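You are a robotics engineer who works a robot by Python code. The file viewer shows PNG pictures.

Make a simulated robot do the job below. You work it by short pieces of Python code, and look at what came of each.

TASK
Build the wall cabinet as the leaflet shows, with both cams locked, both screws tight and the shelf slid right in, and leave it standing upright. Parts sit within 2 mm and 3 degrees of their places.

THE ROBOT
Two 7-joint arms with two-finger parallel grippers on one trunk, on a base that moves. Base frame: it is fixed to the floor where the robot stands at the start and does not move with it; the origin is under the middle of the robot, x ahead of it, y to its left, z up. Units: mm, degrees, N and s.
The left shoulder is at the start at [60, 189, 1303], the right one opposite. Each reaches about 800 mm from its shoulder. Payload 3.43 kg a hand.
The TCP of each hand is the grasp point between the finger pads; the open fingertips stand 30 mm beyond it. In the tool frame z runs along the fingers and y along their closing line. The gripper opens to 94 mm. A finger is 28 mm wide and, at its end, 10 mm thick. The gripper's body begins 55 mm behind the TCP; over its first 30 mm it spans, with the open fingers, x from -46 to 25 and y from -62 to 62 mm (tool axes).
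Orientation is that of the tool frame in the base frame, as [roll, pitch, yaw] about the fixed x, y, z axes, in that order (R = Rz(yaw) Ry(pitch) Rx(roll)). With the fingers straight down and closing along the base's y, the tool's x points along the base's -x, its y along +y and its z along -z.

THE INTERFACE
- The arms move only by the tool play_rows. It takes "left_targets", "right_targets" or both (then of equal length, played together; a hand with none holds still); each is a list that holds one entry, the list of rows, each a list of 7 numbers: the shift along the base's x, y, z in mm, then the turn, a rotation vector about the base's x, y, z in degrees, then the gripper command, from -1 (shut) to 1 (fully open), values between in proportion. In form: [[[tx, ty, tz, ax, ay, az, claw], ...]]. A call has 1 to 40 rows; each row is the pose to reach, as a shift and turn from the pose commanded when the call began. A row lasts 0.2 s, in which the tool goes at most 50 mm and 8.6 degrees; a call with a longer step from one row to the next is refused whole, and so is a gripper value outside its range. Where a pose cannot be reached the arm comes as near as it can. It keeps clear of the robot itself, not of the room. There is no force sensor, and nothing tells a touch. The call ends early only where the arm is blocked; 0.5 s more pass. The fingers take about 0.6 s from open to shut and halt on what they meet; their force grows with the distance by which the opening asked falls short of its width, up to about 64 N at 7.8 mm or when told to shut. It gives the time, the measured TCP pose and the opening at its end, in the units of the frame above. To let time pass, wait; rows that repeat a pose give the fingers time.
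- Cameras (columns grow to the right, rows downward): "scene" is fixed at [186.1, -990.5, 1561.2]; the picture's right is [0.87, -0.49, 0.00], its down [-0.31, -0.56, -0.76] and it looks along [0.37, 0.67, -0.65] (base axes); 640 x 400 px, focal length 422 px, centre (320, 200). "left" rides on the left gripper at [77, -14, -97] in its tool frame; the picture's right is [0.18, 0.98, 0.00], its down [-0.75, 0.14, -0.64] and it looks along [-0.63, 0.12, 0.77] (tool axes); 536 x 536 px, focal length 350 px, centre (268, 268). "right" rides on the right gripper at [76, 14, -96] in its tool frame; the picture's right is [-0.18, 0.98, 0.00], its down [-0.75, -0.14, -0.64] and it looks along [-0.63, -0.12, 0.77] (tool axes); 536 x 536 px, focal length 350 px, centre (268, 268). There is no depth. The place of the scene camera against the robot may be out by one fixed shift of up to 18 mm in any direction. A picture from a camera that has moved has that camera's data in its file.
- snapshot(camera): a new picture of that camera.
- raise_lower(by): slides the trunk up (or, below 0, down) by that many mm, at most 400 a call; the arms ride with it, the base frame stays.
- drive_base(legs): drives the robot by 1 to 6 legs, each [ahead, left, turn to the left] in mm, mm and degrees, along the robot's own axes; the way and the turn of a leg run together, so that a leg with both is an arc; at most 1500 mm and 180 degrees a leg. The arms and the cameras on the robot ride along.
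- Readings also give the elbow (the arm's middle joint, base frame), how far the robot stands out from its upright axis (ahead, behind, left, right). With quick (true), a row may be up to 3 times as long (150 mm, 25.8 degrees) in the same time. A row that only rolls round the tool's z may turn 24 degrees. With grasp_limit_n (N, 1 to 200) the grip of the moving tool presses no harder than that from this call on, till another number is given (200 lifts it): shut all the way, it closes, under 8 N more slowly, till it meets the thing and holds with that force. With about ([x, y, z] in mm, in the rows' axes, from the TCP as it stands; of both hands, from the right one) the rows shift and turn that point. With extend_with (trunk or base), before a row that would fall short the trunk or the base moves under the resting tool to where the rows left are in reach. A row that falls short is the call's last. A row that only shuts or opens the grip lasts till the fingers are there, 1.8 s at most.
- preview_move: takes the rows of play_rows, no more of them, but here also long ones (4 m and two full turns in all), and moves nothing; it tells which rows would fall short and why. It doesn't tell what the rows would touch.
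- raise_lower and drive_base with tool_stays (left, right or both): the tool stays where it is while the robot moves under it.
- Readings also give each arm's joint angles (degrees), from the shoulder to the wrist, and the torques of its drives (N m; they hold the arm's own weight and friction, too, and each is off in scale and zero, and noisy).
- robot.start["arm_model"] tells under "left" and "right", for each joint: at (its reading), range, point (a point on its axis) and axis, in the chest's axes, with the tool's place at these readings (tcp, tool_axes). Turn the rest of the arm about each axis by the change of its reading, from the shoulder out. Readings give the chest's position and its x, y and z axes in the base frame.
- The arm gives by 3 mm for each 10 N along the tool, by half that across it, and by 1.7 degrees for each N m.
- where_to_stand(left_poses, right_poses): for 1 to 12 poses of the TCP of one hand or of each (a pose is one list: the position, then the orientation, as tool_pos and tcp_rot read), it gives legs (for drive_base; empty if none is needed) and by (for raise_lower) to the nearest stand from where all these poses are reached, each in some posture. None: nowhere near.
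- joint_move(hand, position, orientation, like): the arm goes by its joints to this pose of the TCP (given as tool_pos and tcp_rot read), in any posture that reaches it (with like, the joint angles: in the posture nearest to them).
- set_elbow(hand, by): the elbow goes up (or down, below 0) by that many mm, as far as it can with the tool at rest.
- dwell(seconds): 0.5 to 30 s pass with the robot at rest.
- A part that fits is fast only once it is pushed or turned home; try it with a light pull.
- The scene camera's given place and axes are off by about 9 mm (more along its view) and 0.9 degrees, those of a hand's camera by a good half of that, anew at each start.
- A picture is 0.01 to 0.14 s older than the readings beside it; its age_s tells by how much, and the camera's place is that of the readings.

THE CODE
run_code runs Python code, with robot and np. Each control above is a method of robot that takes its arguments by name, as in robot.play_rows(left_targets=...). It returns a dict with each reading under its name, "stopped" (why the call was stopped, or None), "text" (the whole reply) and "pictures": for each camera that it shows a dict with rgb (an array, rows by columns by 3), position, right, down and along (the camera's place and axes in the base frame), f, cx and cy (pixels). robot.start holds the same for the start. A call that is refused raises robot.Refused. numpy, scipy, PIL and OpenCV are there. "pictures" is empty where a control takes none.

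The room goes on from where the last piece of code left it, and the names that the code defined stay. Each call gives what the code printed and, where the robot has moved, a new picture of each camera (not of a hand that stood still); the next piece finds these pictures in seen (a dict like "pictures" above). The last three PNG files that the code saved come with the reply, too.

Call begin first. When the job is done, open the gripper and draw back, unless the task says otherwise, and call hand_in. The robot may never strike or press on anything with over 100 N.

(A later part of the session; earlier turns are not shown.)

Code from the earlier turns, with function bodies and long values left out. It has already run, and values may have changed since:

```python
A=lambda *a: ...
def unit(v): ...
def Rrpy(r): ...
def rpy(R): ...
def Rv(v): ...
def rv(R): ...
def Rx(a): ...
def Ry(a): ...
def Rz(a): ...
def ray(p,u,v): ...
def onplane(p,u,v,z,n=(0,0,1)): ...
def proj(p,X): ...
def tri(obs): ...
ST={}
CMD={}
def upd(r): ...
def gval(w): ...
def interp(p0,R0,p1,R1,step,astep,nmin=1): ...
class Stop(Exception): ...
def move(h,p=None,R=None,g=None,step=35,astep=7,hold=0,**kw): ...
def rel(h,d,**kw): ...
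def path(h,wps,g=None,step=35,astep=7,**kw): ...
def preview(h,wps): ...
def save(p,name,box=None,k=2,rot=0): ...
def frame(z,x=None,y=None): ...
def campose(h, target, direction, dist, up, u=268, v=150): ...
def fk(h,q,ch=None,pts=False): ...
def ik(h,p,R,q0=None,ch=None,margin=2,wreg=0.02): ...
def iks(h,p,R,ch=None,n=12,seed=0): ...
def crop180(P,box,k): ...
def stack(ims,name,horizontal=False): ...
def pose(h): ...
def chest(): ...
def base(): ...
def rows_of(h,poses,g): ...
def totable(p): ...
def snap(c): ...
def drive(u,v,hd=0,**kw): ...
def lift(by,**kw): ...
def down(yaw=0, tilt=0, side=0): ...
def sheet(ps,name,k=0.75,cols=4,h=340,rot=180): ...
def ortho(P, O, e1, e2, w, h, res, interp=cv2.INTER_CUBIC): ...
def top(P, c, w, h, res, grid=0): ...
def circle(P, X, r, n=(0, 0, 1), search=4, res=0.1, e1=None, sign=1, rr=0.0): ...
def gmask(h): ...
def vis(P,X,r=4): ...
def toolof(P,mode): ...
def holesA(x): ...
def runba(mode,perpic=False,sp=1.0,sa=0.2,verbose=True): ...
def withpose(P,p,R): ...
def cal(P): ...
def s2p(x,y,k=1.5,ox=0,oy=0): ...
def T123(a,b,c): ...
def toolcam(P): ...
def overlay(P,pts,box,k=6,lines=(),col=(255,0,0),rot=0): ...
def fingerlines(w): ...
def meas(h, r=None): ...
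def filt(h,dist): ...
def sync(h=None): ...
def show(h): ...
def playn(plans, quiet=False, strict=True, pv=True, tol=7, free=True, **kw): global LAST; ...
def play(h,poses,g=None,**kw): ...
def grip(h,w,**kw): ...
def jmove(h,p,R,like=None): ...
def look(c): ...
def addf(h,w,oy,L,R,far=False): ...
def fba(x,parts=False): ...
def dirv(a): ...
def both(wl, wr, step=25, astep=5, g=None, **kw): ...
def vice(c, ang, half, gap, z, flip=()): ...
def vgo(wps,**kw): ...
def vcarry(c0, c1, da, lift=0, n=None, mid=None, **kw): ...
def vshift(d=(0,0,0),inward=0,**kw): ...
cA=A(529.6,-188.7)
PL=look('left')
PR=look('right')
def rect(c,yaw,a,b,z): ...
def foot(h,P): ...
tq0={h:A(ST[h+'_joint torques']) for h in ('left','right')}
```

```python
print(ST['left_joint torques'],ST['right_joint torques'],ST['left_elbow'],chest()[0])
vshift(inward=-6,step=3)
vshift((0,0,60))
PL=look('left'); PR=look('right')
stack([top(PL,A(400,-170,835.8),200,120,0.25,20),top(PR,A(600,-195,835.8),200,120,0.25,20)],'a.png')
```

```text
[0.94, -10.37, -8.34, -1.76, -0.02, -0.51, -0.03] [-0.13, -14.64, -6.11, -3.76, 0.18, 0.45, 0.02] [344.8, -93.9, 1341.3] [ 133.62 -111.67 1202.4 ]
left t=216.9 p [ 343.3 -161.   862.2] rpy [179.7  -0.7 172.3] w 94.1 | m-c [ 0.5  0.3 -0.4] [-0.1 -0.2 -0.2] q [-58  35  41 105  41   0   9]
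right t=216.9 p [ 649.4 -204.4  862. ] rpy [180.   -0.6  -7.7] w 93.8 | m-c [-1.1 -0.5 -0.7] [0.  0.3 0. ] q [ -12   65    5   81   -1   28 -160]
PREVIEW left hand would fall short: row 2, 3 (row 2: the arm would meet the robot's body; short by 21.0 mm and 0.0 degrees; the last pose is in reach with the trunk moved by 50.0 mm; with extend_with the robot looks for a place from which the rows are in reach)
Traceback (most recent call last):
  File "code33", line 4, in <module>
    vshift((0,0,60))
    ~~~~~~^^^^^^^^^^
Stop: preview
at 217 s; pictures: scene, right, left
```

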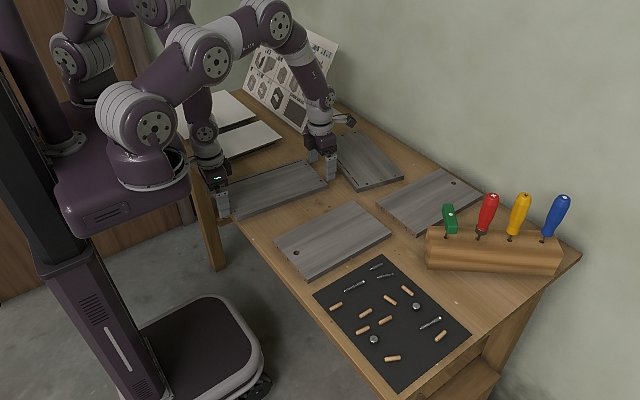

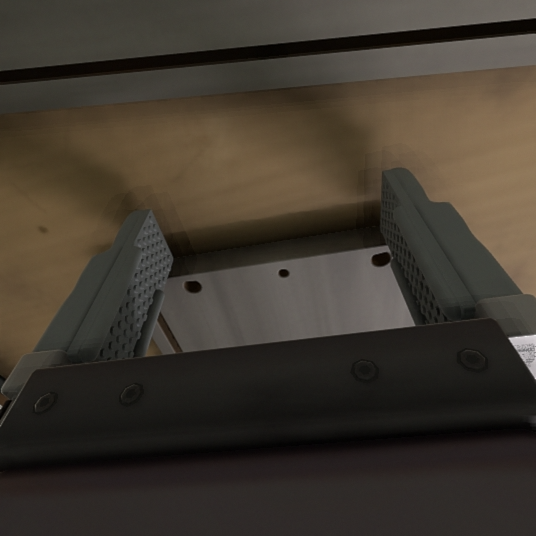

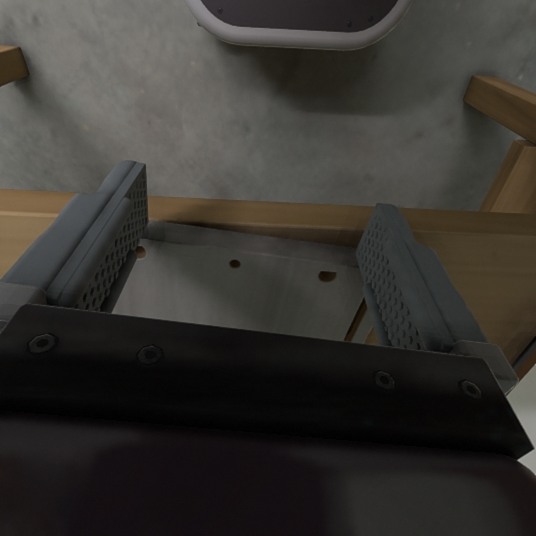

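```python
lift(70)
drive(70,-110,0)
move('left',[380,-160,960],down(0)); move('right',[570,-190,960],down(170))
PL=look('left'); PR=look('right')
stack([top(PL,A(400,-170,835.8),200,120,0.25,20),top(PR,A(600,-195,835.8),200,120,0.25,20)],'a.png')
```

```text
chest [ 133.84 -110.69 1270.9 ] None
base [  72.68 -113.05   -0.2 ] None stands out [620.0, 265.0, 280.0, 267.0]
left t=221.6 p [ 379.6 -159.5  960.3] rpy [179.7  -0.  179.8] w 94.1 | m-c [-0.4  0.5  0.3] [ 0.3 -0.  -0.2] q [-44  38  32 100  -1  10  45]
right t=222.5 p [ 570.7 -192.2  961.1] rpy [179.8  -0.1  -9.8] w 93.8 | m-c [ 0.7 -2.2  1.1] [-0.2 -0.1  0.2] q [ -14   61    4   89   -1   27 -155]
at 223 s; pictures: scene, right, left, a.png
```

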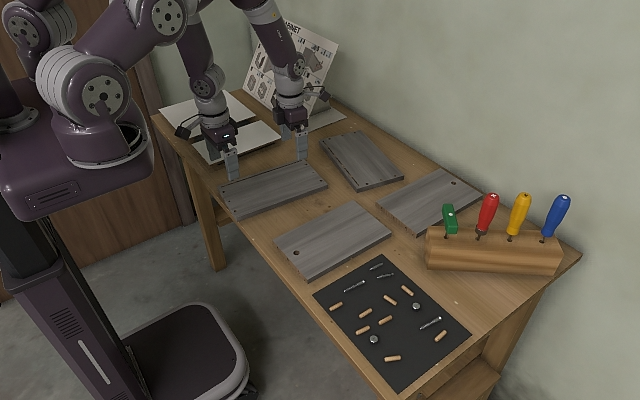

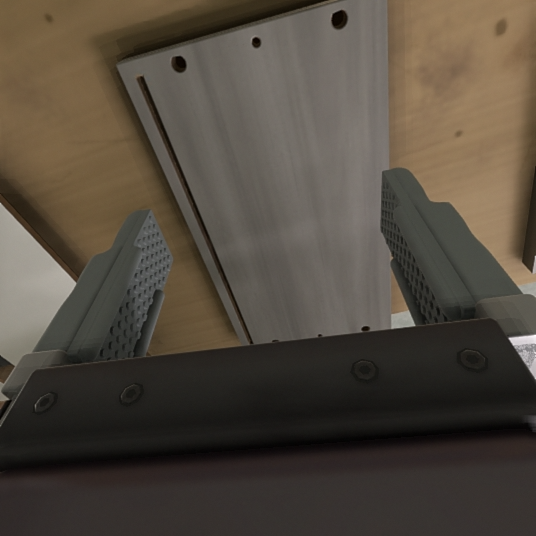

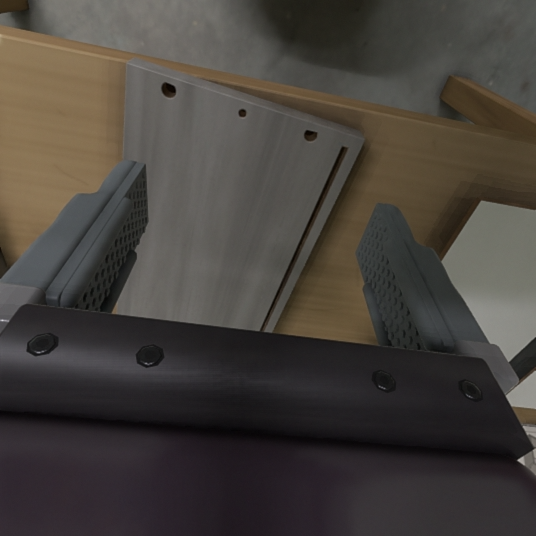

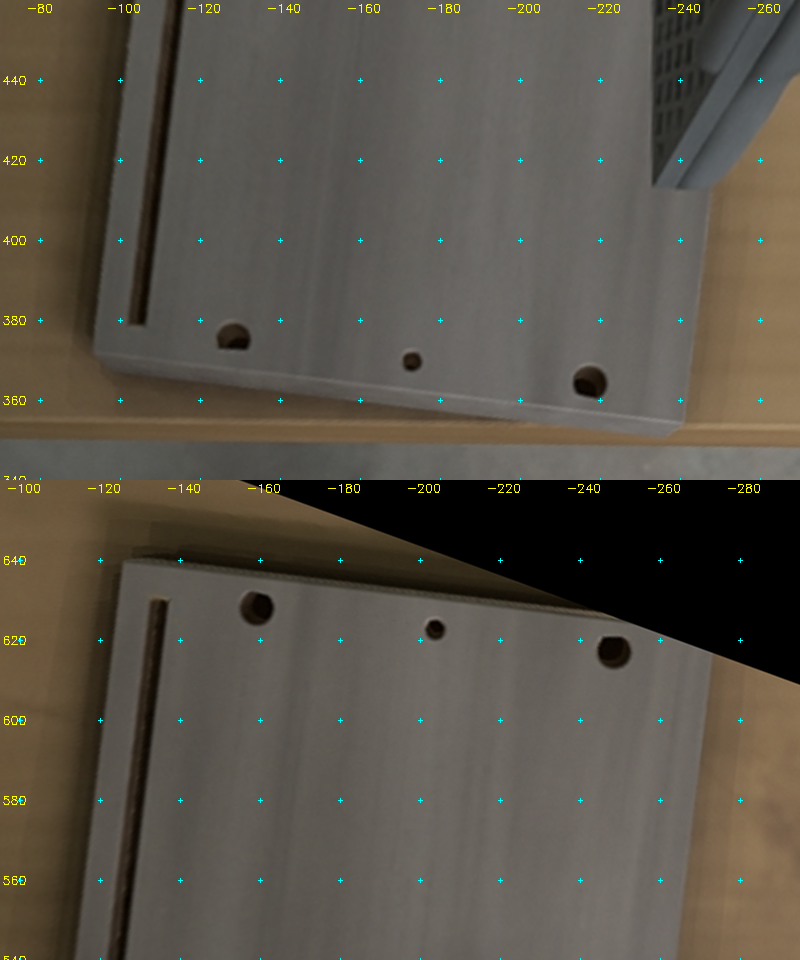

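```python
cA=A(497,-183.3); yA=83.1
V=vice(cA,yA,75,4,1050)
move('right',[520,-330,1050],down(100)); move('left',V['left'][0],V['left'][1]); move('right',V['right'][0],V['right'][1])
lift(-100)
vgo([vice(cA,yA,75,4,875)]); vgo([vice(cA,yA,75,4,853.5)],step=10)
vshift(inward=7,step=3.5,free=False); vshift((0,0,6),step=3,free=False)
vcarry(cA,(492,-126),90-yA)
vshift((0,0,-6),step=3,free=False)
vshift(inward=-8,step=4)
vshift((0,0,100))
```

```text
right t=225.2 p [ 518.4 -327.9 1049.7] rpy [180.    0.1 -80.2] w 93.8 | m-c [-1.6  2.1 -0.3] [ 0.1  0.  -0.2] q [   4   39    7  108    0   25 -104]
left t=229.0 p [ 510.   -92.8 1049.7] rpy [-179.6    0.2   83.2] w 94.1 | m-c [ 1.9 -1.8 -0.3] [-0.2  0.4  0.1] q [-24  34  22  92   0  32 -73]
right t=230.2 p [ 485.1 -275.8 1048.6] rpy [-179.9   -0.3  -96.7] w 93.8 | m-c [-0.7 -0.2 -1.4] [-0.3 -0.1  0.2] q [ -4  35  10 115  -1  20 -78]
chest [  74.88 -112.42 1180.6 ] None
left t=233.5 p [508.6 -92.3 874.7] rpy [179.9  -0.1  83.2] w 94.1 | m-c [ 0.4 -1.3 -0.3] [ 0.1 -0.1  0.1] q [-24  44  26  87   0  23 -72]
right t=233.5 p [ 485.  -276.4  875.1] rpy [-180.    -0.3  -97. ] w 93.8 | m-c [-0.9 -0.7  0.1] [-0.3  0.  -0.1] q [ -4  46  14 110  -1  11 -78]
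left t=234.5 p [508.6 -91.4 852.7] rpy [179.9  -0.1  83.2] w 94.1 | m-c [ 0.4 -0.4 -0.8] [ 0.1 -0.1  0.1] q [-24  47  27  85   0  21 -72]
right t=234.5 p [ 486.  -275.4  852.1] rpy [-180.     0.3  -97.1] w 93.8 | m-c [ 0.2  0.2 -1.4] [ 0.3 -0.  -0.2] q [ -4  49  15 107   2   8 -80]
left t=235.2 p [508.5 -95.7 853.3] rpy [179.9  -0.5  83. ] w 94.0 | m-c [0.9 2.4 0.2] [ 0.4 -0.1 -0.2] q [-25  47  27  84  -1  22 -71]
right t=235.2 p [ 487.6 -270.6  852.9] rpy [179.8  -0.1 -97. ] w 93.8 | m-c [ 0.8 -2.1  0.1] [-0.2  0.2  0. ] q [ -5  49  15 107  -1   9 -77]
left t=236.0 p [506.9 -95.1 858.5] rpy [-179.9   -0.6   82.8] w 94.0 | m-c [-0.6  3.  -0.6] [ 0.6  0.1 -0.4] q [-25  46  27  85  -2  22 -70]
right t=236.0 p [ 486.  -272.   857.6] rpy [179.7  -0.1 -97.1] w 93.8 | m-c [-0.7 -3.4 -1.2] [-0.2  0.3 -0.1] q [ -5  48  15 107  -1   9 -77]
left t=237.3 p [492.  -36.6 858.9] rpy [-179.8   -0.5   89.9] w 94.1 | m-c [-0.2  3.6 -0.2] [ 0.4  0.3 -0.2] q [-18  42  30  92  -2  16 -71]
right t=237.3 p [ 493.2 -214.2  857.6] rpy [179.2  -0.1 -90.3] w 93.8 | m-c [ 1.1 -2.3 -1.2] [-0.3  0.8 -0.2] q [-14  50  14 104   0  13 -76]
left t=237.9 p [492.6 -37.6 853.8] rpy [-179.9   -0.5   89.9] w 94.1 | m-c [0.4 2.6 0.7] [ 0.4  0.2 -0.2] q [-18  42  31  91  -2  16 -71]
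right t=237.9 p [ 493.3 -215.2  852.9] rpy [179.6  -0.1 -90.2] w 93.8 | m-c [ 1.2 -3.4  0.1] [-0.3  0.4 -0.1] q [-14  51  14 103   0  12 -76]
left t=238.7 p [491.5 -34.  853.8] rpy [-179.8    0.    89.9] w 94.1 | m-c [-0.8 -1.8  0.7] [-0.1  0.3 -0.2] q [-17  42  31  92   0  16 -73]
right t=238.7 p [ 493.9 -219.5  853.2] rpy [179.7   0.4 -90.4] w 93.8 | m-c [1.8 0.3 0.4] [ 0.2  0.3 -0.3] q [-13  50  14 104   2  12 -79]
left t=240.5 p [491.4 -30.  954.2] rpy [-179.8    0.    90. ] w 94.1 | m-c [-0.6  3.   0.8] [-0.   0.1  0. ] q [-17  27  27 100   0  27 -74]
right t=240.5 p [ 493.2 -219.4  951.4] rpy [179.8   0.4 -90.2] w 93.8 | m-c [ 0.4  0.3 -1.5] [0.1 0.1 0. ] q [-12  36  11 111   1  23 -78]
at 241 s; pictures: scene, right, left
```

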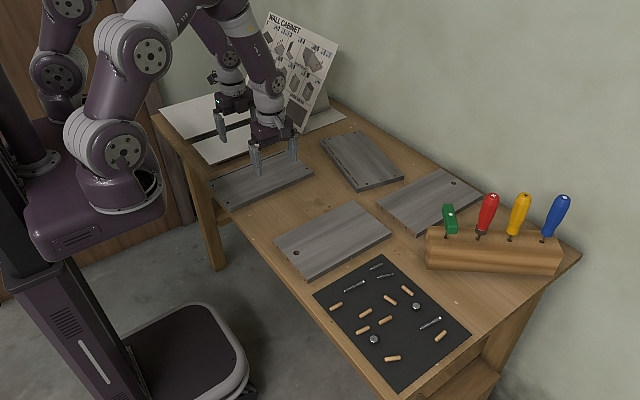

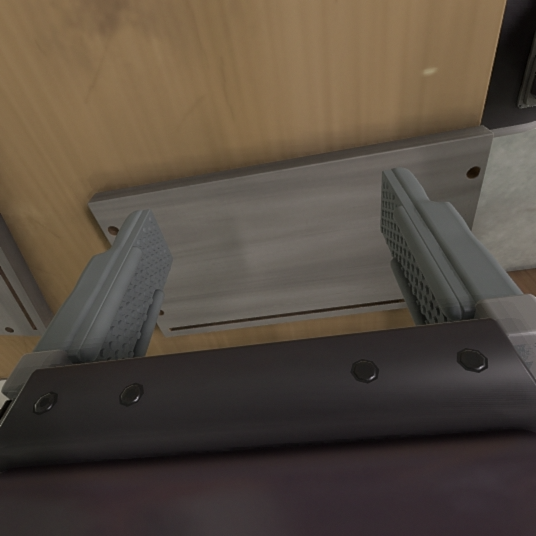

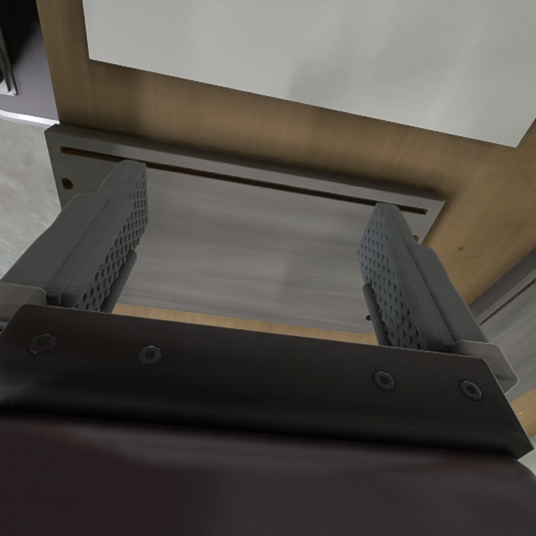

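```python
drive(100,-370,0)
def vtake(c,ang,half,z=853.5,flip=(),hi=930,sq=7,up=6,gap=4):
    vgo([vice(c,ang,half,gap,hi,flip)],quiet=True); vgo([vice(c,ang,half,gap,875,flip)],quiet=True); vgo([vice(c,ang,half,gap,z,flip)],step=10,quiet=True)
    vshift(inward=sq-4+gap,step=3.5,free=False,quiet=True); vshift((0,0,up),step=4,free=False)
def vput(dn=6,out=8,hi=80):
    vshift((0,0,-dn),step=4,free=False,quiet=True); vshift(inward=-out,step=4,quiet=True); vshift((0,0,hi))
cC=A(508,-438)
vtake(cC,89.6,75,z=855,hi=950)
vcarry(cC,(502,-372),0)
vcarry((502,-372),(502,-372),90.4)
vput()
```

```text
base [  98.91 -370.16    0.  ] None stands out [483.0, 263.0, 270.0, 268.0]
left t=249.2 p [ 509.3 -349.8  861.1] rpy [-179.8   -0.4   89.5] w 94.0 | m-c [ 0.4  2.6 -0.3] [ 0.4  0.1 -0.2] q [-26  42  30  90  -1  18 -64]
right t=249.2 p [ 506.5 -527.6  860.3] rpy [-179.9   -0.3  -90.3] w 93.8 | m-c [-0.4 -3.2 -0.3] [-0.4  0.   0.3] q [ -6  46  18 107  -3   8 -81]
left t=250.7 p [ 503.8 -285.1  860.6] rpy [-179.9   -0.2   89.5] w 94.1 | m-c [ 1.   1.4 -0.8] [ 0.2  0.  -0.2] q [-17  38  33  95  -1  14 -73]
right t=250.7 p [ 499.9 -462.7  859.1] rpy [-180.    -0.6  -90.5] w 93.8 | m-c [-0.9 -4.3 -1.5] [-0.7  0.1  0.1] q [-16  47  18 106  -3  10 -70]
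left t=256.1 p [ 413.9 -369.7  861. ] rpy [179.6  -0.5 179.5] w 94.1 | m-c [-2.6  2.  -0.4] [ 0.5  0.5 -0.6] q [-36  32  39 101   0   8  36]
right t=256.1 p [ 593.  -373.2  860.4] rpy [-179.7   -0.4   -0.5] w 93.8 | m-c [ 4.5 -0.6 -0.2] [ 0.2 -0.5 -0.3] q [ -24   61    8   80    0   30 -156]
left t=259.0 p [ 409.9 -371.9  937.5] rpy [-180.     0.   179.6] w 94.1 | m-c [ 0.7 -0.2  1.3] [ 0.  -0.  -0.3] q [-37  20  35 109   0  16  38]
right t=259.0 p [ 597.9 -375.3  936.1] rpy [-179.8   -0.2   -0.3] w 93.8 | m-c [ 1.3 -2.4  1.9] [ 0.1 -0.3 -0.1] q [ -23   52    6   83    0   38 -157]
at 259 s; pictures: scene, right, left
```

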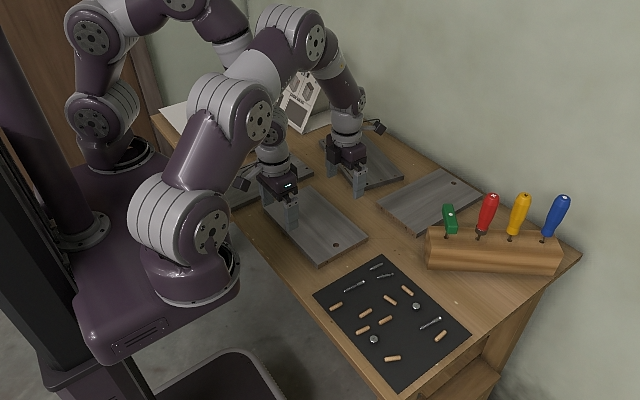

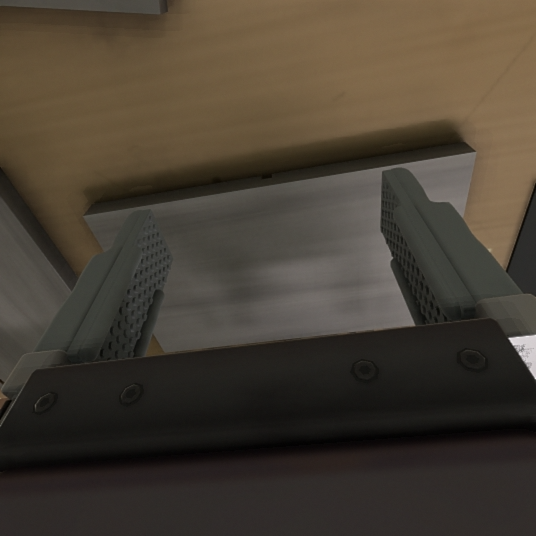

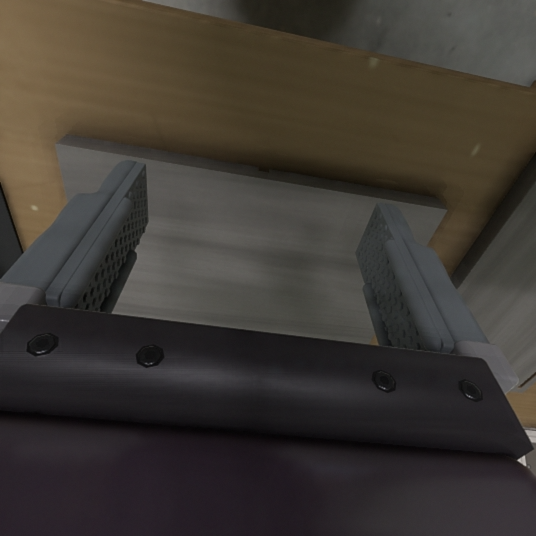

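```python
PL=look('left'); PR=look('right')
stack([overlay(P,[],(0,0,536,340),1.5,[rect((503,-372),0,150,250,835.8)],rot=180) for P in (PL,PR)],'a.png',True)
vgo([vice((502,-372),135,125,4,950)],quiet=True)
vtake((503,-372),90,125,hi=950)
vcarry((503,-372),(500,-374),90)
vcarry((500,-374),(490,-292),0)
vput()
```

```text
left t=268.6 p [ 504.2 -234.2  858.9] rpy [-179.9   -0.5   89.9] w 94.1 | m-c [0.6 2.2 0.4] [0.3 0.1 0. ] q [ -9  38  36  95  -3  11 -79]
right t=268.6 p [ 503.6 -509.2  858.7] rpy [179.8  -0.3 -90.2] w 93.8 | m-c [ 0.4 -1.5 -1.2] [-0.2  0.1 -0. ] q [ -9  45  22 104  -2   9 -79]
left t=274.8 p [ 362.2 -370.4  859.6] rpy [179.4  -0.8 179.6] w 94.1 | m-c [-2.2  2.9  1.1] [ 0.6  0.6 -0.3] q [-43  18  54 101   1   8  42]
right t=274.8 p [ 637.7 -373.6  859.4] rpy [179.8  -0.6  -0.4] w 93.8 | m-c [ 2.1  0.2 -0.5] [-0.1 -0.5 -0.2] q [ -22   74  -12   78   -1   40 -158]
PREVIEW left hand would fall short: row 1, 2, 3, 4, 5, 6 (row 1: the arm would meet the robot's body; short by 4.0 mm and 0.0 degrees; the last pose is in reach with the trunk moved by 50.0 mm; with extend_with the robot looks for a place from which the rows are in reach)
Traceback (most recent call last):
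  File "code37", line 7, in <module>
    vcarry((500,-374),(490,-292),0)
    ~~~~~~^^^^^^^^^^^^^^^^^^^^^^^^^
Stop: preview
at 275 s; pictures: scene, right, left, a.png
```

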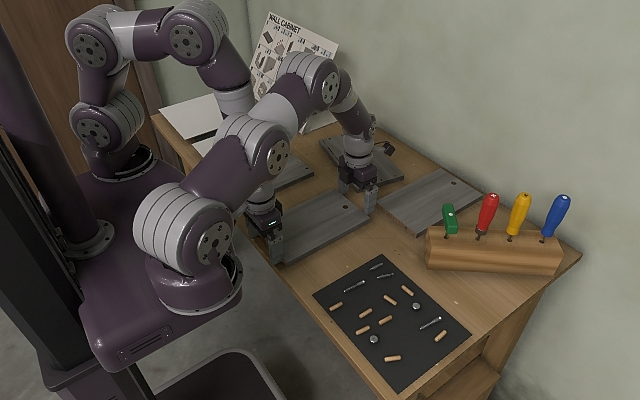

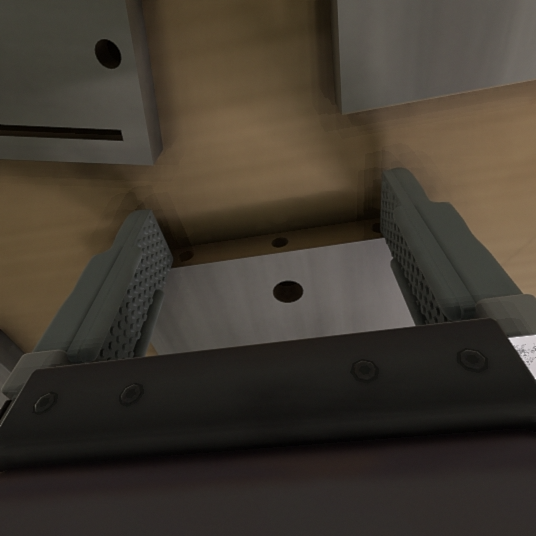

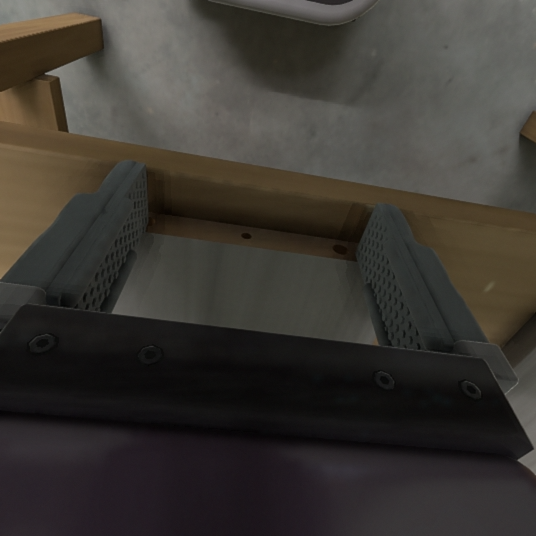

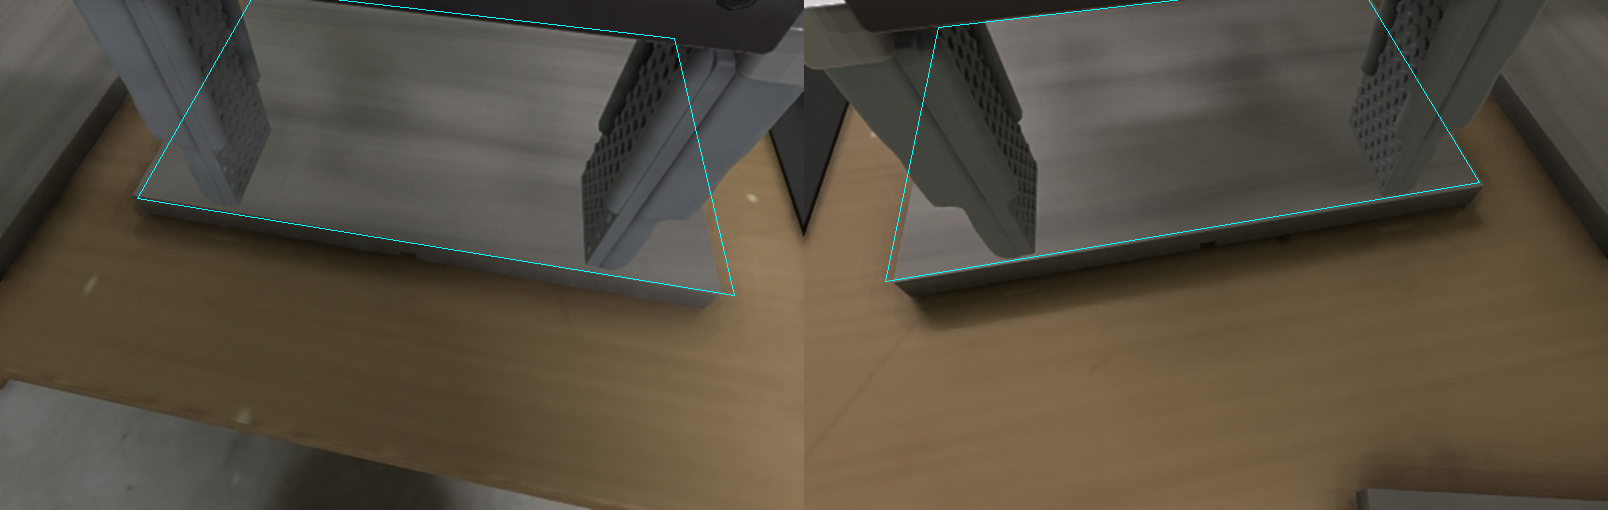

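```python
keep={h:CMD[h] for h in CMD}; b0=base()
r=upd(robot.drive_base(legs=[[0.0,82.0,0.0]])); print(r['stopped'],base())
for h in keep: CMD[h]=(keep[h][0]+A(0,82,0),keep[h][1]); print(pose(h)[0]-CMD[h][0])
vshift((0,0,-6),step=4,free=False)
vshift(inward=-3,step=4,free=False)
both([(None,None)],[(CMD['right'][0]+A(8,0,0),None)])
lift(80)
```

```text
None [  96.56 -291.87    0.  ]
[-2.46  1.5   0.18]
[3.1  0.71 0.84]
left t=277.0 p [ 361.5 -291.2  854. ] rpy [179.7  -0.5 179.7] w 94.1 | m-c [-2.9  0.1  1.5] [ 0.3  0.3 -0.2] q [-43  19  54 101   1   7  42]
right t=277.0 p [ 638.9 -291.6  855.6] rpy [179.8  -0.4  -0.4] w 93.8 | m-c [3.2 0.2 1.7] [-0.1 -0.3 -0.2] q [ -22   75  -12   77    0   40 -158]
left t=277.7 p [ 362.4 -291.6  852.4] rpy [179.8  -0.3 179.8] w 94.1 | m-c [ 1.  -0.3 -0.1] [ 0.2  0.1 -0.1] q [-43  19  54 101   0   6  44]
right t=277.7 p [ 637.5 -293.2  853.8] rpy [179.7  -0.1  -0.3] w 93.8 | m-c [-1.1 -1.5 -0.1] [-0.2 -0.  -0.1] q [ -22   75  -12   77    0   40 -158]
left t=278.5 p [ 362.3 -292.   852.9] rpy [179.8  -0.3 179.8] w 94.1 | m-c [ 0.9 -0.7  0.4] [ 0.2  0.1 -0.1] q [-44  19  54 101   0   7  44]
right t=278.5 p [ 645.1 -292.7  854.8] rpy [179.7  -0.1  -0.2] w 93.8 | m-c [-1.5 -0.9  0.9] [-0.2 -0.  -0. ] q [ -21   76  -13   74    0   42 -158]
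chest [ 101.77 -288.89 1242.4 ] None
at 280 s; pictures: scene, right, left
```

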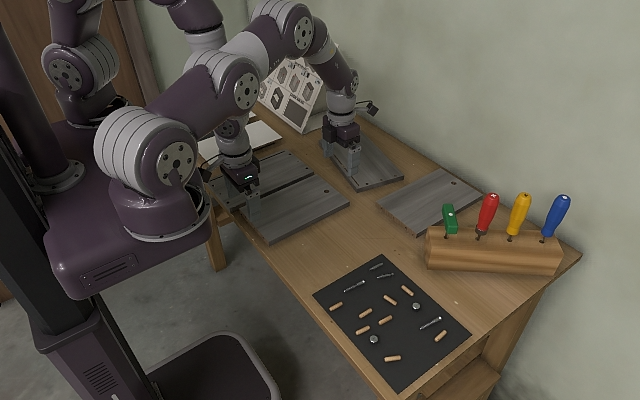

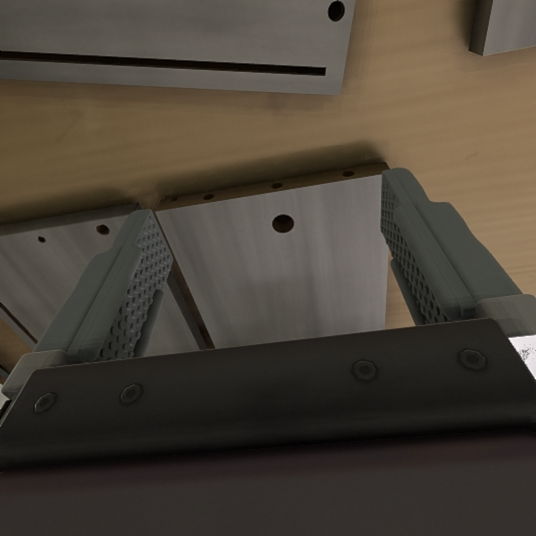

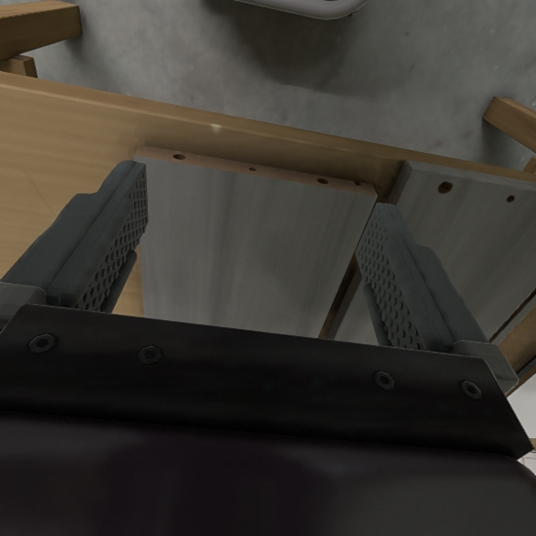

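```python
move('right',[560,-420,1000],down(90)); move('left',[440,-60,1000],down(0)); move('right',[480,-480,1000],down(0))
drive(200,-300,0)
move('right',[740,-481,900],down(0)); move('right',[740,-481,869],step=12)
move('right',[740,-481,861],step=4,free=False,tol=9)
tq=A(ST['right_joint torques'])
rel('right',[-50,8,0],step=8,free=False,tol=12); print(A(ST['right_joint torques'])-tq)
PR=look('right'); stack([top(PR,A(700,-470,835.8),240,200,0.3,20)],'a.png')
```

```text
right t=283.0 p [ 556.9 -421.2 1002.2] rpy [-179.6    0.1  -90.3] w 93.8 | m-c [-3.1 -1.2  2.2] [ 0.1 -0.4 -0.3] q [ -8  48  -3 110   0  25 -81]
left t=285.0 p [ 439.3  -58.1 1000.8] rpy [-179.8    0.   179.8] w 94.1 | m-c [-0.7  1.9  0.8] [-0.2  0.  -0.2] q [  9   9  48 108   1  15 -10]
right t=288.1 p [ 482.7 -479.7  998.9] rpy [179.8   0.1 179.9] w 93.8 | m-c [ 2.7  0.3 -1.1] [ 0.2 -0.1 -0.1] q [  0  38   5 126   1  12  -2]
base [ 200.33 -298.55    0.1 ] None stands out [428.0, 263.0, 294.0, 264.0]
right t=292.0 p [ 740.1 -480.7  899.2] rpy [-179.9   -0.3 -180. ] w 93.8 | m-c [ 0.1  0.3 -0.8] [-0.1  0.3  0. ] q [-1 71 -2 81  0 31  1]
right t=293.0 p [ 740.3 -480.6  869.4] rpy [-179.9   -0.3 -180. ] w 93.8 | m-c [0.3 0.4 0.4] [-0.   0.1  0. ] q [-1 75 -2 77  0 30  1]
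right t=293.8 p [ 740.2 -481.9  865.7] rpy [180.   -0.1 179.9] w 93.8 | m-c [ 0.2 -0.9  4.7] [ 0.1 -0.2 -0.1] q [-1 76 -2 76  0 29  1]
right t=295.5 p [ 693.1 -472.4  866.5] rpy [179.9   0.1 179.8] w 93.8 | m-c [3.1 0.6 5.5] [ 0.2 -0.4 -0.2] q [-2 69  4 89  0 19  2]
[-0.18  2.96  1.94  4.05 -0.06  1.34  0.01]
at 295 s; pictures: scene, right, left, a.png
```

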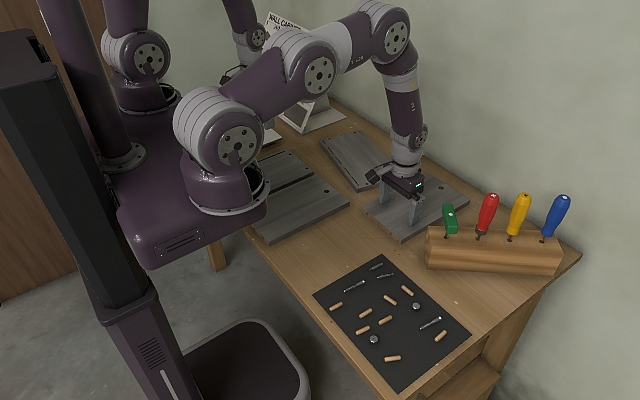

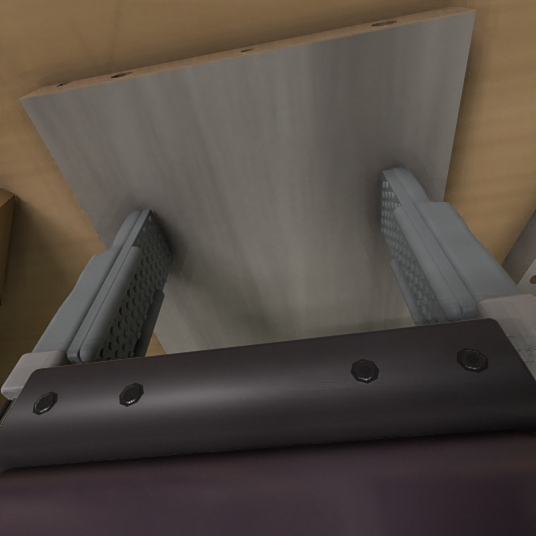

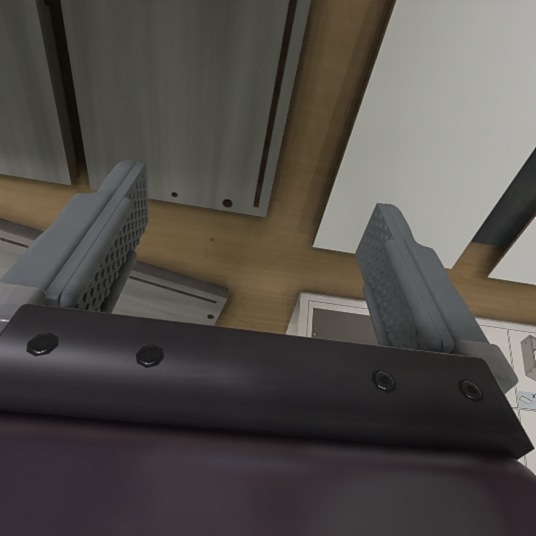

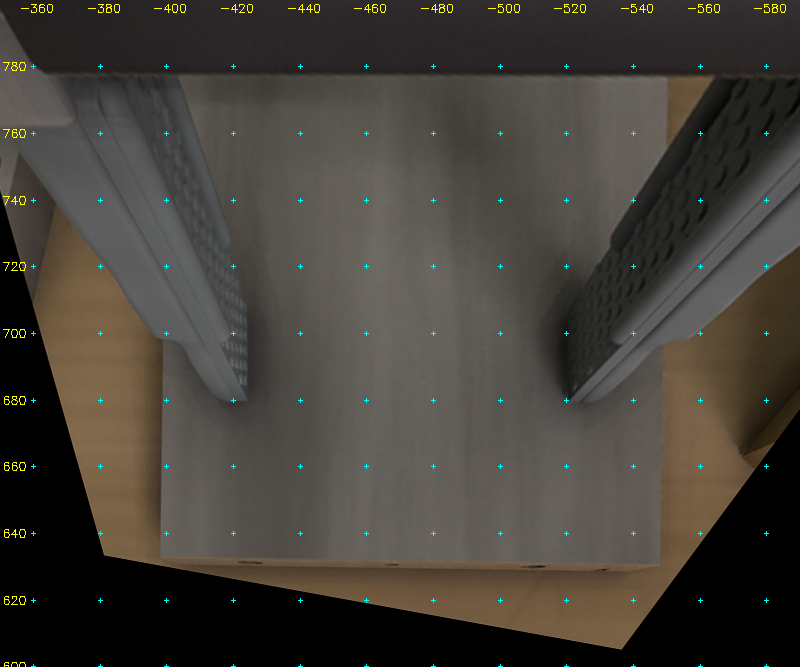

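```python
path('right',[([640,-454,861],None),([470,-454,861],None)],step=14,free=False,tol=12)
rel('right',[3,0,8],step=4,free=False); rel('right',[0,0,80])
PR=look('right'); stack([top(PR,A(500,-440,835.8),260,240,0.3,20)],'a.png')
```

```text
NOTE ['stopped in row 9 (right hand): the arm was blocked; the commanded pose is now the measured one']
STOPPED stopped in row 9 (right hand): the arm was blocked; the commanded pose is now the measured one
right t=297.5 p [ 606.2 -454.7  866. ] rpy [180.   -0.3 180. ] w 93.8 | m-c [136.2  -0.7   5. ] [ 0.1  0.  -0. ] q [ -5  59  12 106   1   3   5]
Traceback (most recent call last):
  File "code40", line 2, in <module>
    path('right',[([640,-454,861],None),([470,-454,861],None)],step=14,free=False,tol=12)
    ~~~~^^^^^^^^^^^^^^^^^^^^^^^^^^^^^^^^^^^^^^^^^^^^^^^^^^^^^^^^^^^^^^^^^^^^^^^^^^^^^^^^^
Stop: stopped in row 9 (right hand): the arm was blocked; the commanded pose is now the measured one
at 297 s; pictures: scene, right
```

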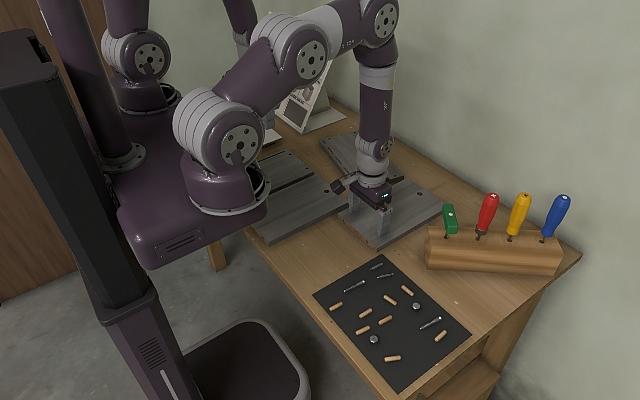

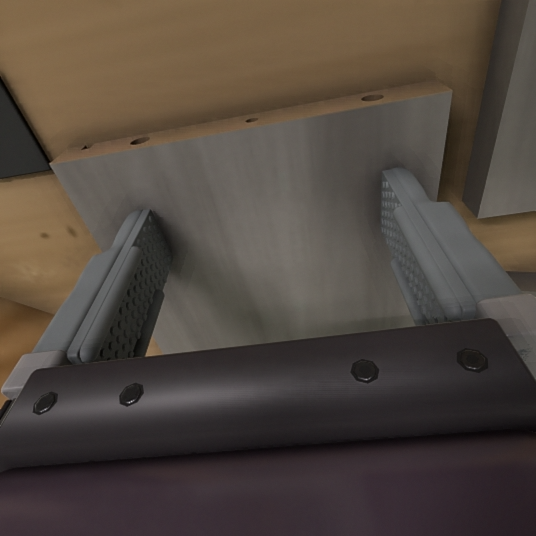

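```python
print(ST['right_joint torques'],chest()[0])
rel('right',[0,0,10],step=5); move('right',[590,-460,1000])
PR=look('right'); stack([top(PR,A(660,-460,835.8),300,300,0.3,20)],'a.png')
```

```text
[0.38, -13.18, -5.0, -1.56, 0.1, 0.05, -0.04] [ 204.08 -298.41 1242.3 ]
right t=298.2 p [ 607.  -455.3  875. ] rpy [180.   -0.2 180. ] w 93.8 | m-c [ 0.7 -0.6 -1. ] [-0.  -0.1  0. ] q [ -5  58  12 107   1   4   5]
right t=300.0 p [ 590.3 -459.6 1000.5] rpy [180.   -0.2 180. ] w 93.8 | m-c [0.3 0.4 0.5] [-0. -0.  0.] q [ -5  36   9 121   0  15   5]
at 300 s; pictures: scene, right, a.png
```

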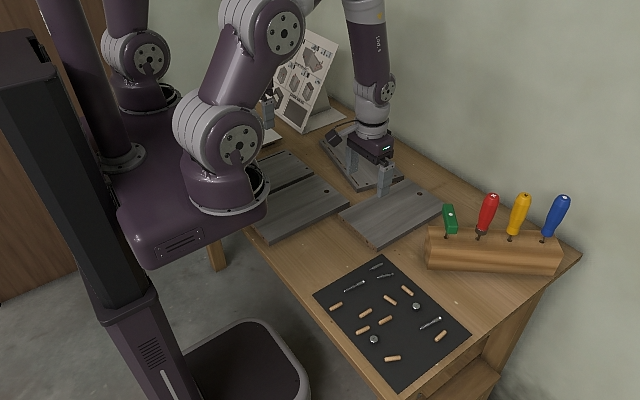

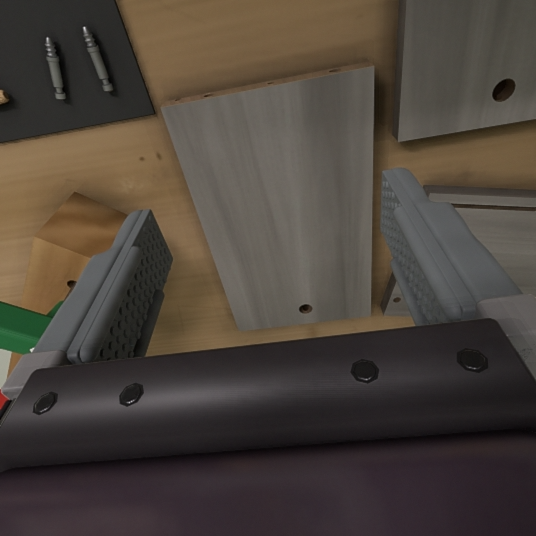

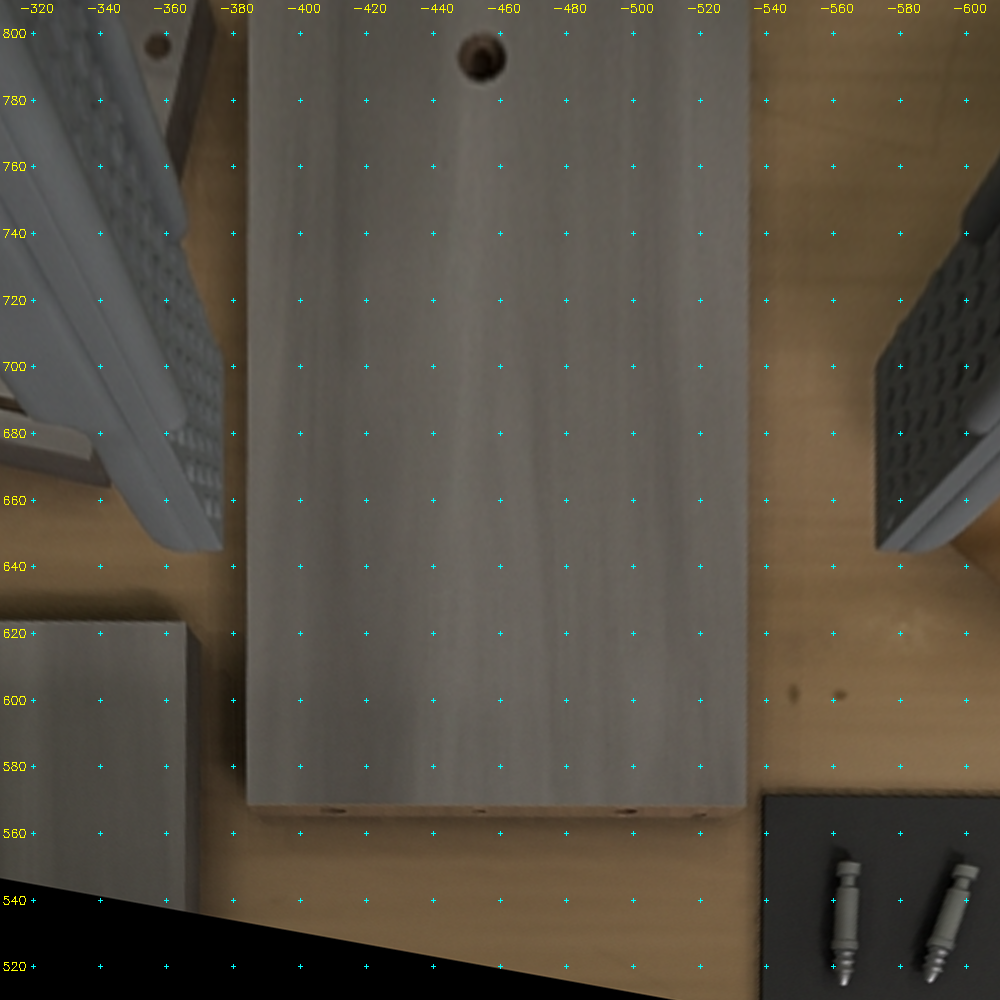

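```python
def elbow(h,by):
    r=upd(robot.set_elbow(hand=h,by=float(by))); sync(h); print(r['stopped'],ST[h+'_elbow'],ST[h+'_joint angles'])
drive(110,-300,0)
elbow('right',-40)
lift(-60)
move('right',[640,-459,900],down(0)); move('right',[640,-459,869],step=12)
move('right',[640,-459,861],step=4,free=False,tol=9)
rel('right',[-60,3,0],step=7,free=False,tol=12)
PR=look('right'); stack([top(PR,A(570,-460,835.8),240,200,0.3,20)],'a.png')
```

```text
base [ 111.07 -299.22    0.1 ] None stands out [433.0, 258.0, 294.0, 264.0]
None [429.4, -419.5, 1450.1] [-4.8, 26.2, 17.8, 116.2, 0.1, 20.0, 4.7]
chest [ 113.09 -298.37 1155.9 ] None
right t=305.7 p [ 638.4 -460.5  901.2] rpy [180.   -0.5 179.9] w 93.8 | m-c [-1.6 -1.5  1.2] [ 0.   0.5 -0.1] q [-4 52  9 83  0 37  4]
right t=306.7 p [ 641.7 -458.1  867.4] rpy [180.   -0.2 179.9] w 93.8 | m-c [ 1.7  0.9 -1.6] [-0.  -0.2 -0. ] q [-4 56 10 80  0 34  4]
right t=307.4 p [ 641.9 -459.5  866. ] rpy [179.9   0.1 179.9] w 93.7 | m-c [ 1.9 -0.5  5. ] [ 0.1 -0.4 -0. ] q [-4 56 10 80  0 33  4]
right t=309.5 p [ 581.2 -455.1  865.3] rpy [179.9   0.1 179.9] w 93.7 | m-c [1.2 0.9 4.3] [ 0.1 -0.4 -0. ] q [-5 47 17 94  0 23  4]
at 310 s; pictures: scene, right, left, a.png
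```

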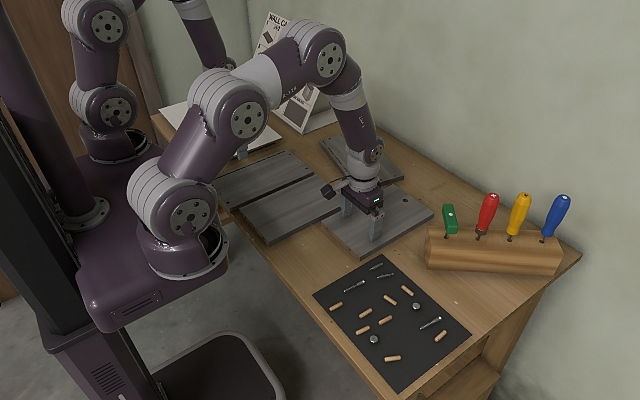

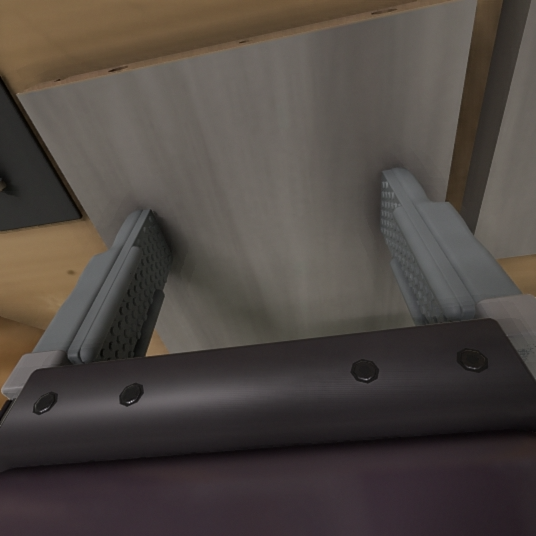

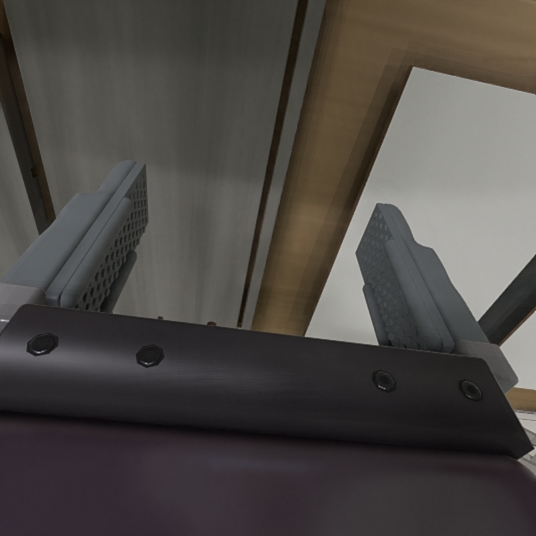

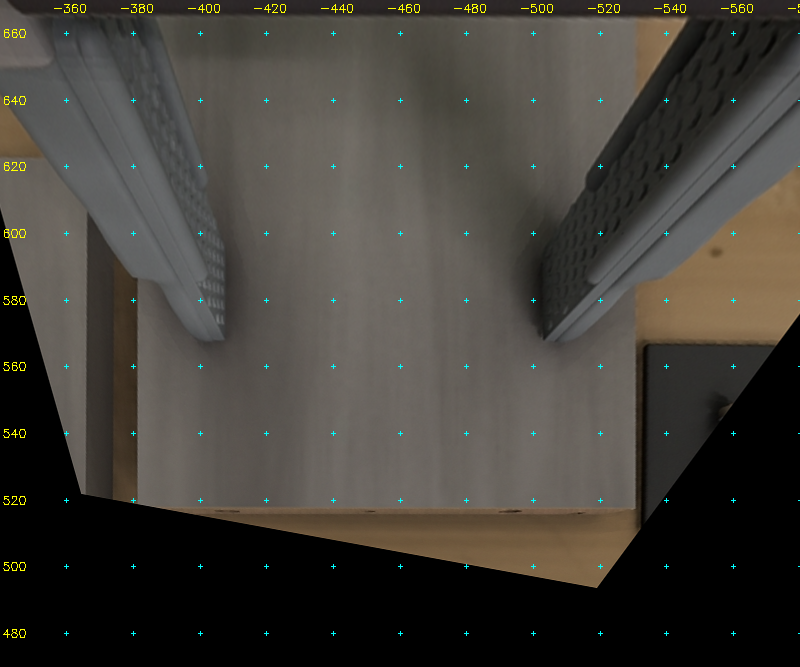

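```python
rel('right',[0,0,10],step=5,free=False); rel('right',[0,0,60]); move('left',[480,-70,1000])
lift(60); drive(250,-300,0)
move('right',[788,-456,900],down(0)); move('right',[788,-456,854],step=12)
move('right',[640,-456,854],step=10,tol=10)
rel('right',[6,0,0]); rel('right',[0,0,130])
PR=look('right')
move('right',[700,-420,1080],down(30,0)); PR2=look('right')
stack([top(PR,A(620,-440,835.8),260,160,0.35,20),top(PR2,A(760,-300,835.8),460,360,0.5,20)],'a.png')
```

```text
right t=310.5 p [ 581.  -456.7  870.9] rpy [180.   -0.1 179.9] w 93.8 | m-c [ 1.  -0.7 -0.1] [-0.  -0.2 -0. ] q [-4 46 17 94  0 23  4]
right t=311.4 p [ 580.5 -455.6  929.7] rpy [180.   -0.1 179.9] w 93.8 | m-c [ 0.5  0.4 -1.3] [-0.  -0.2 -0. ] q [-4 38 15 98  0 30  4]
left t=312.3 p [480.  -70.2 997.6] rpy [-179.7    0.1  179.9] w 94.1 | m-c [ 0.  -0.2 -2.4] [0. 0. 0.] q [  8  10  24 116   0  28  -8]
chest [ 114.42 -298.23 1216.9 ] None
base [ 247.11 -302.46   -0.3 ] None stands out [514.0, 249.0, 293.0, 265.0]
right t=316.7 p [ 788.8 -453.2  899.2] rpy [180.   -0.6 179.8] w 93.8 | m-c [ 0.8  2.8 -0.8] [ 0.   0.6 -0.2] q [-4 62 10 74  0 35  4]
right t=317.9 p [ 789.  -455.9  853.6] rpy [180.   -0.3 179.7] w 93.8 | m-c [ 1.   0.1 -0.4] [-0.  -0.1 -0.2] q [-4 68 11 70  0 32  4]
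right t=321.3 p [ 638.9 -457.3  856. ] rpy [180.    0.  179.7] w 93.8 | m-c [-1.1 -1.3  2. ] [-0.  -0.4 -0.1] q [ -6  48  28 101   0   4   5]
right t=321.8 p [ 645.1 -456.1  854.7] rpy [180.   -0.3 179.9] w 93.8 | m-c [-0.2  0.8 -0.7] [0.  0.2 0.2] q [ -6  49  27 100   0   5   5]
right t=323.2 p [ 644.3 -457.1  984.6] rpy [180.   -0.2 179.9] w 93.8 | m-c [-0.8 -0.6 -0.5] [0.  0.  0.1] q [ -6  28  22 112   0  19   5]
right t=324.7 p [ 701.  -421.  1080.8] rpy [ 179.8    0.  -149.4] w 93.8 | m-c [ 1.  -1.   0.8] [0.2 0.1 0.6] q [-10  26  12 101   0  42 -21]
at 325 s; pictures: scene, right, left, a.png
```

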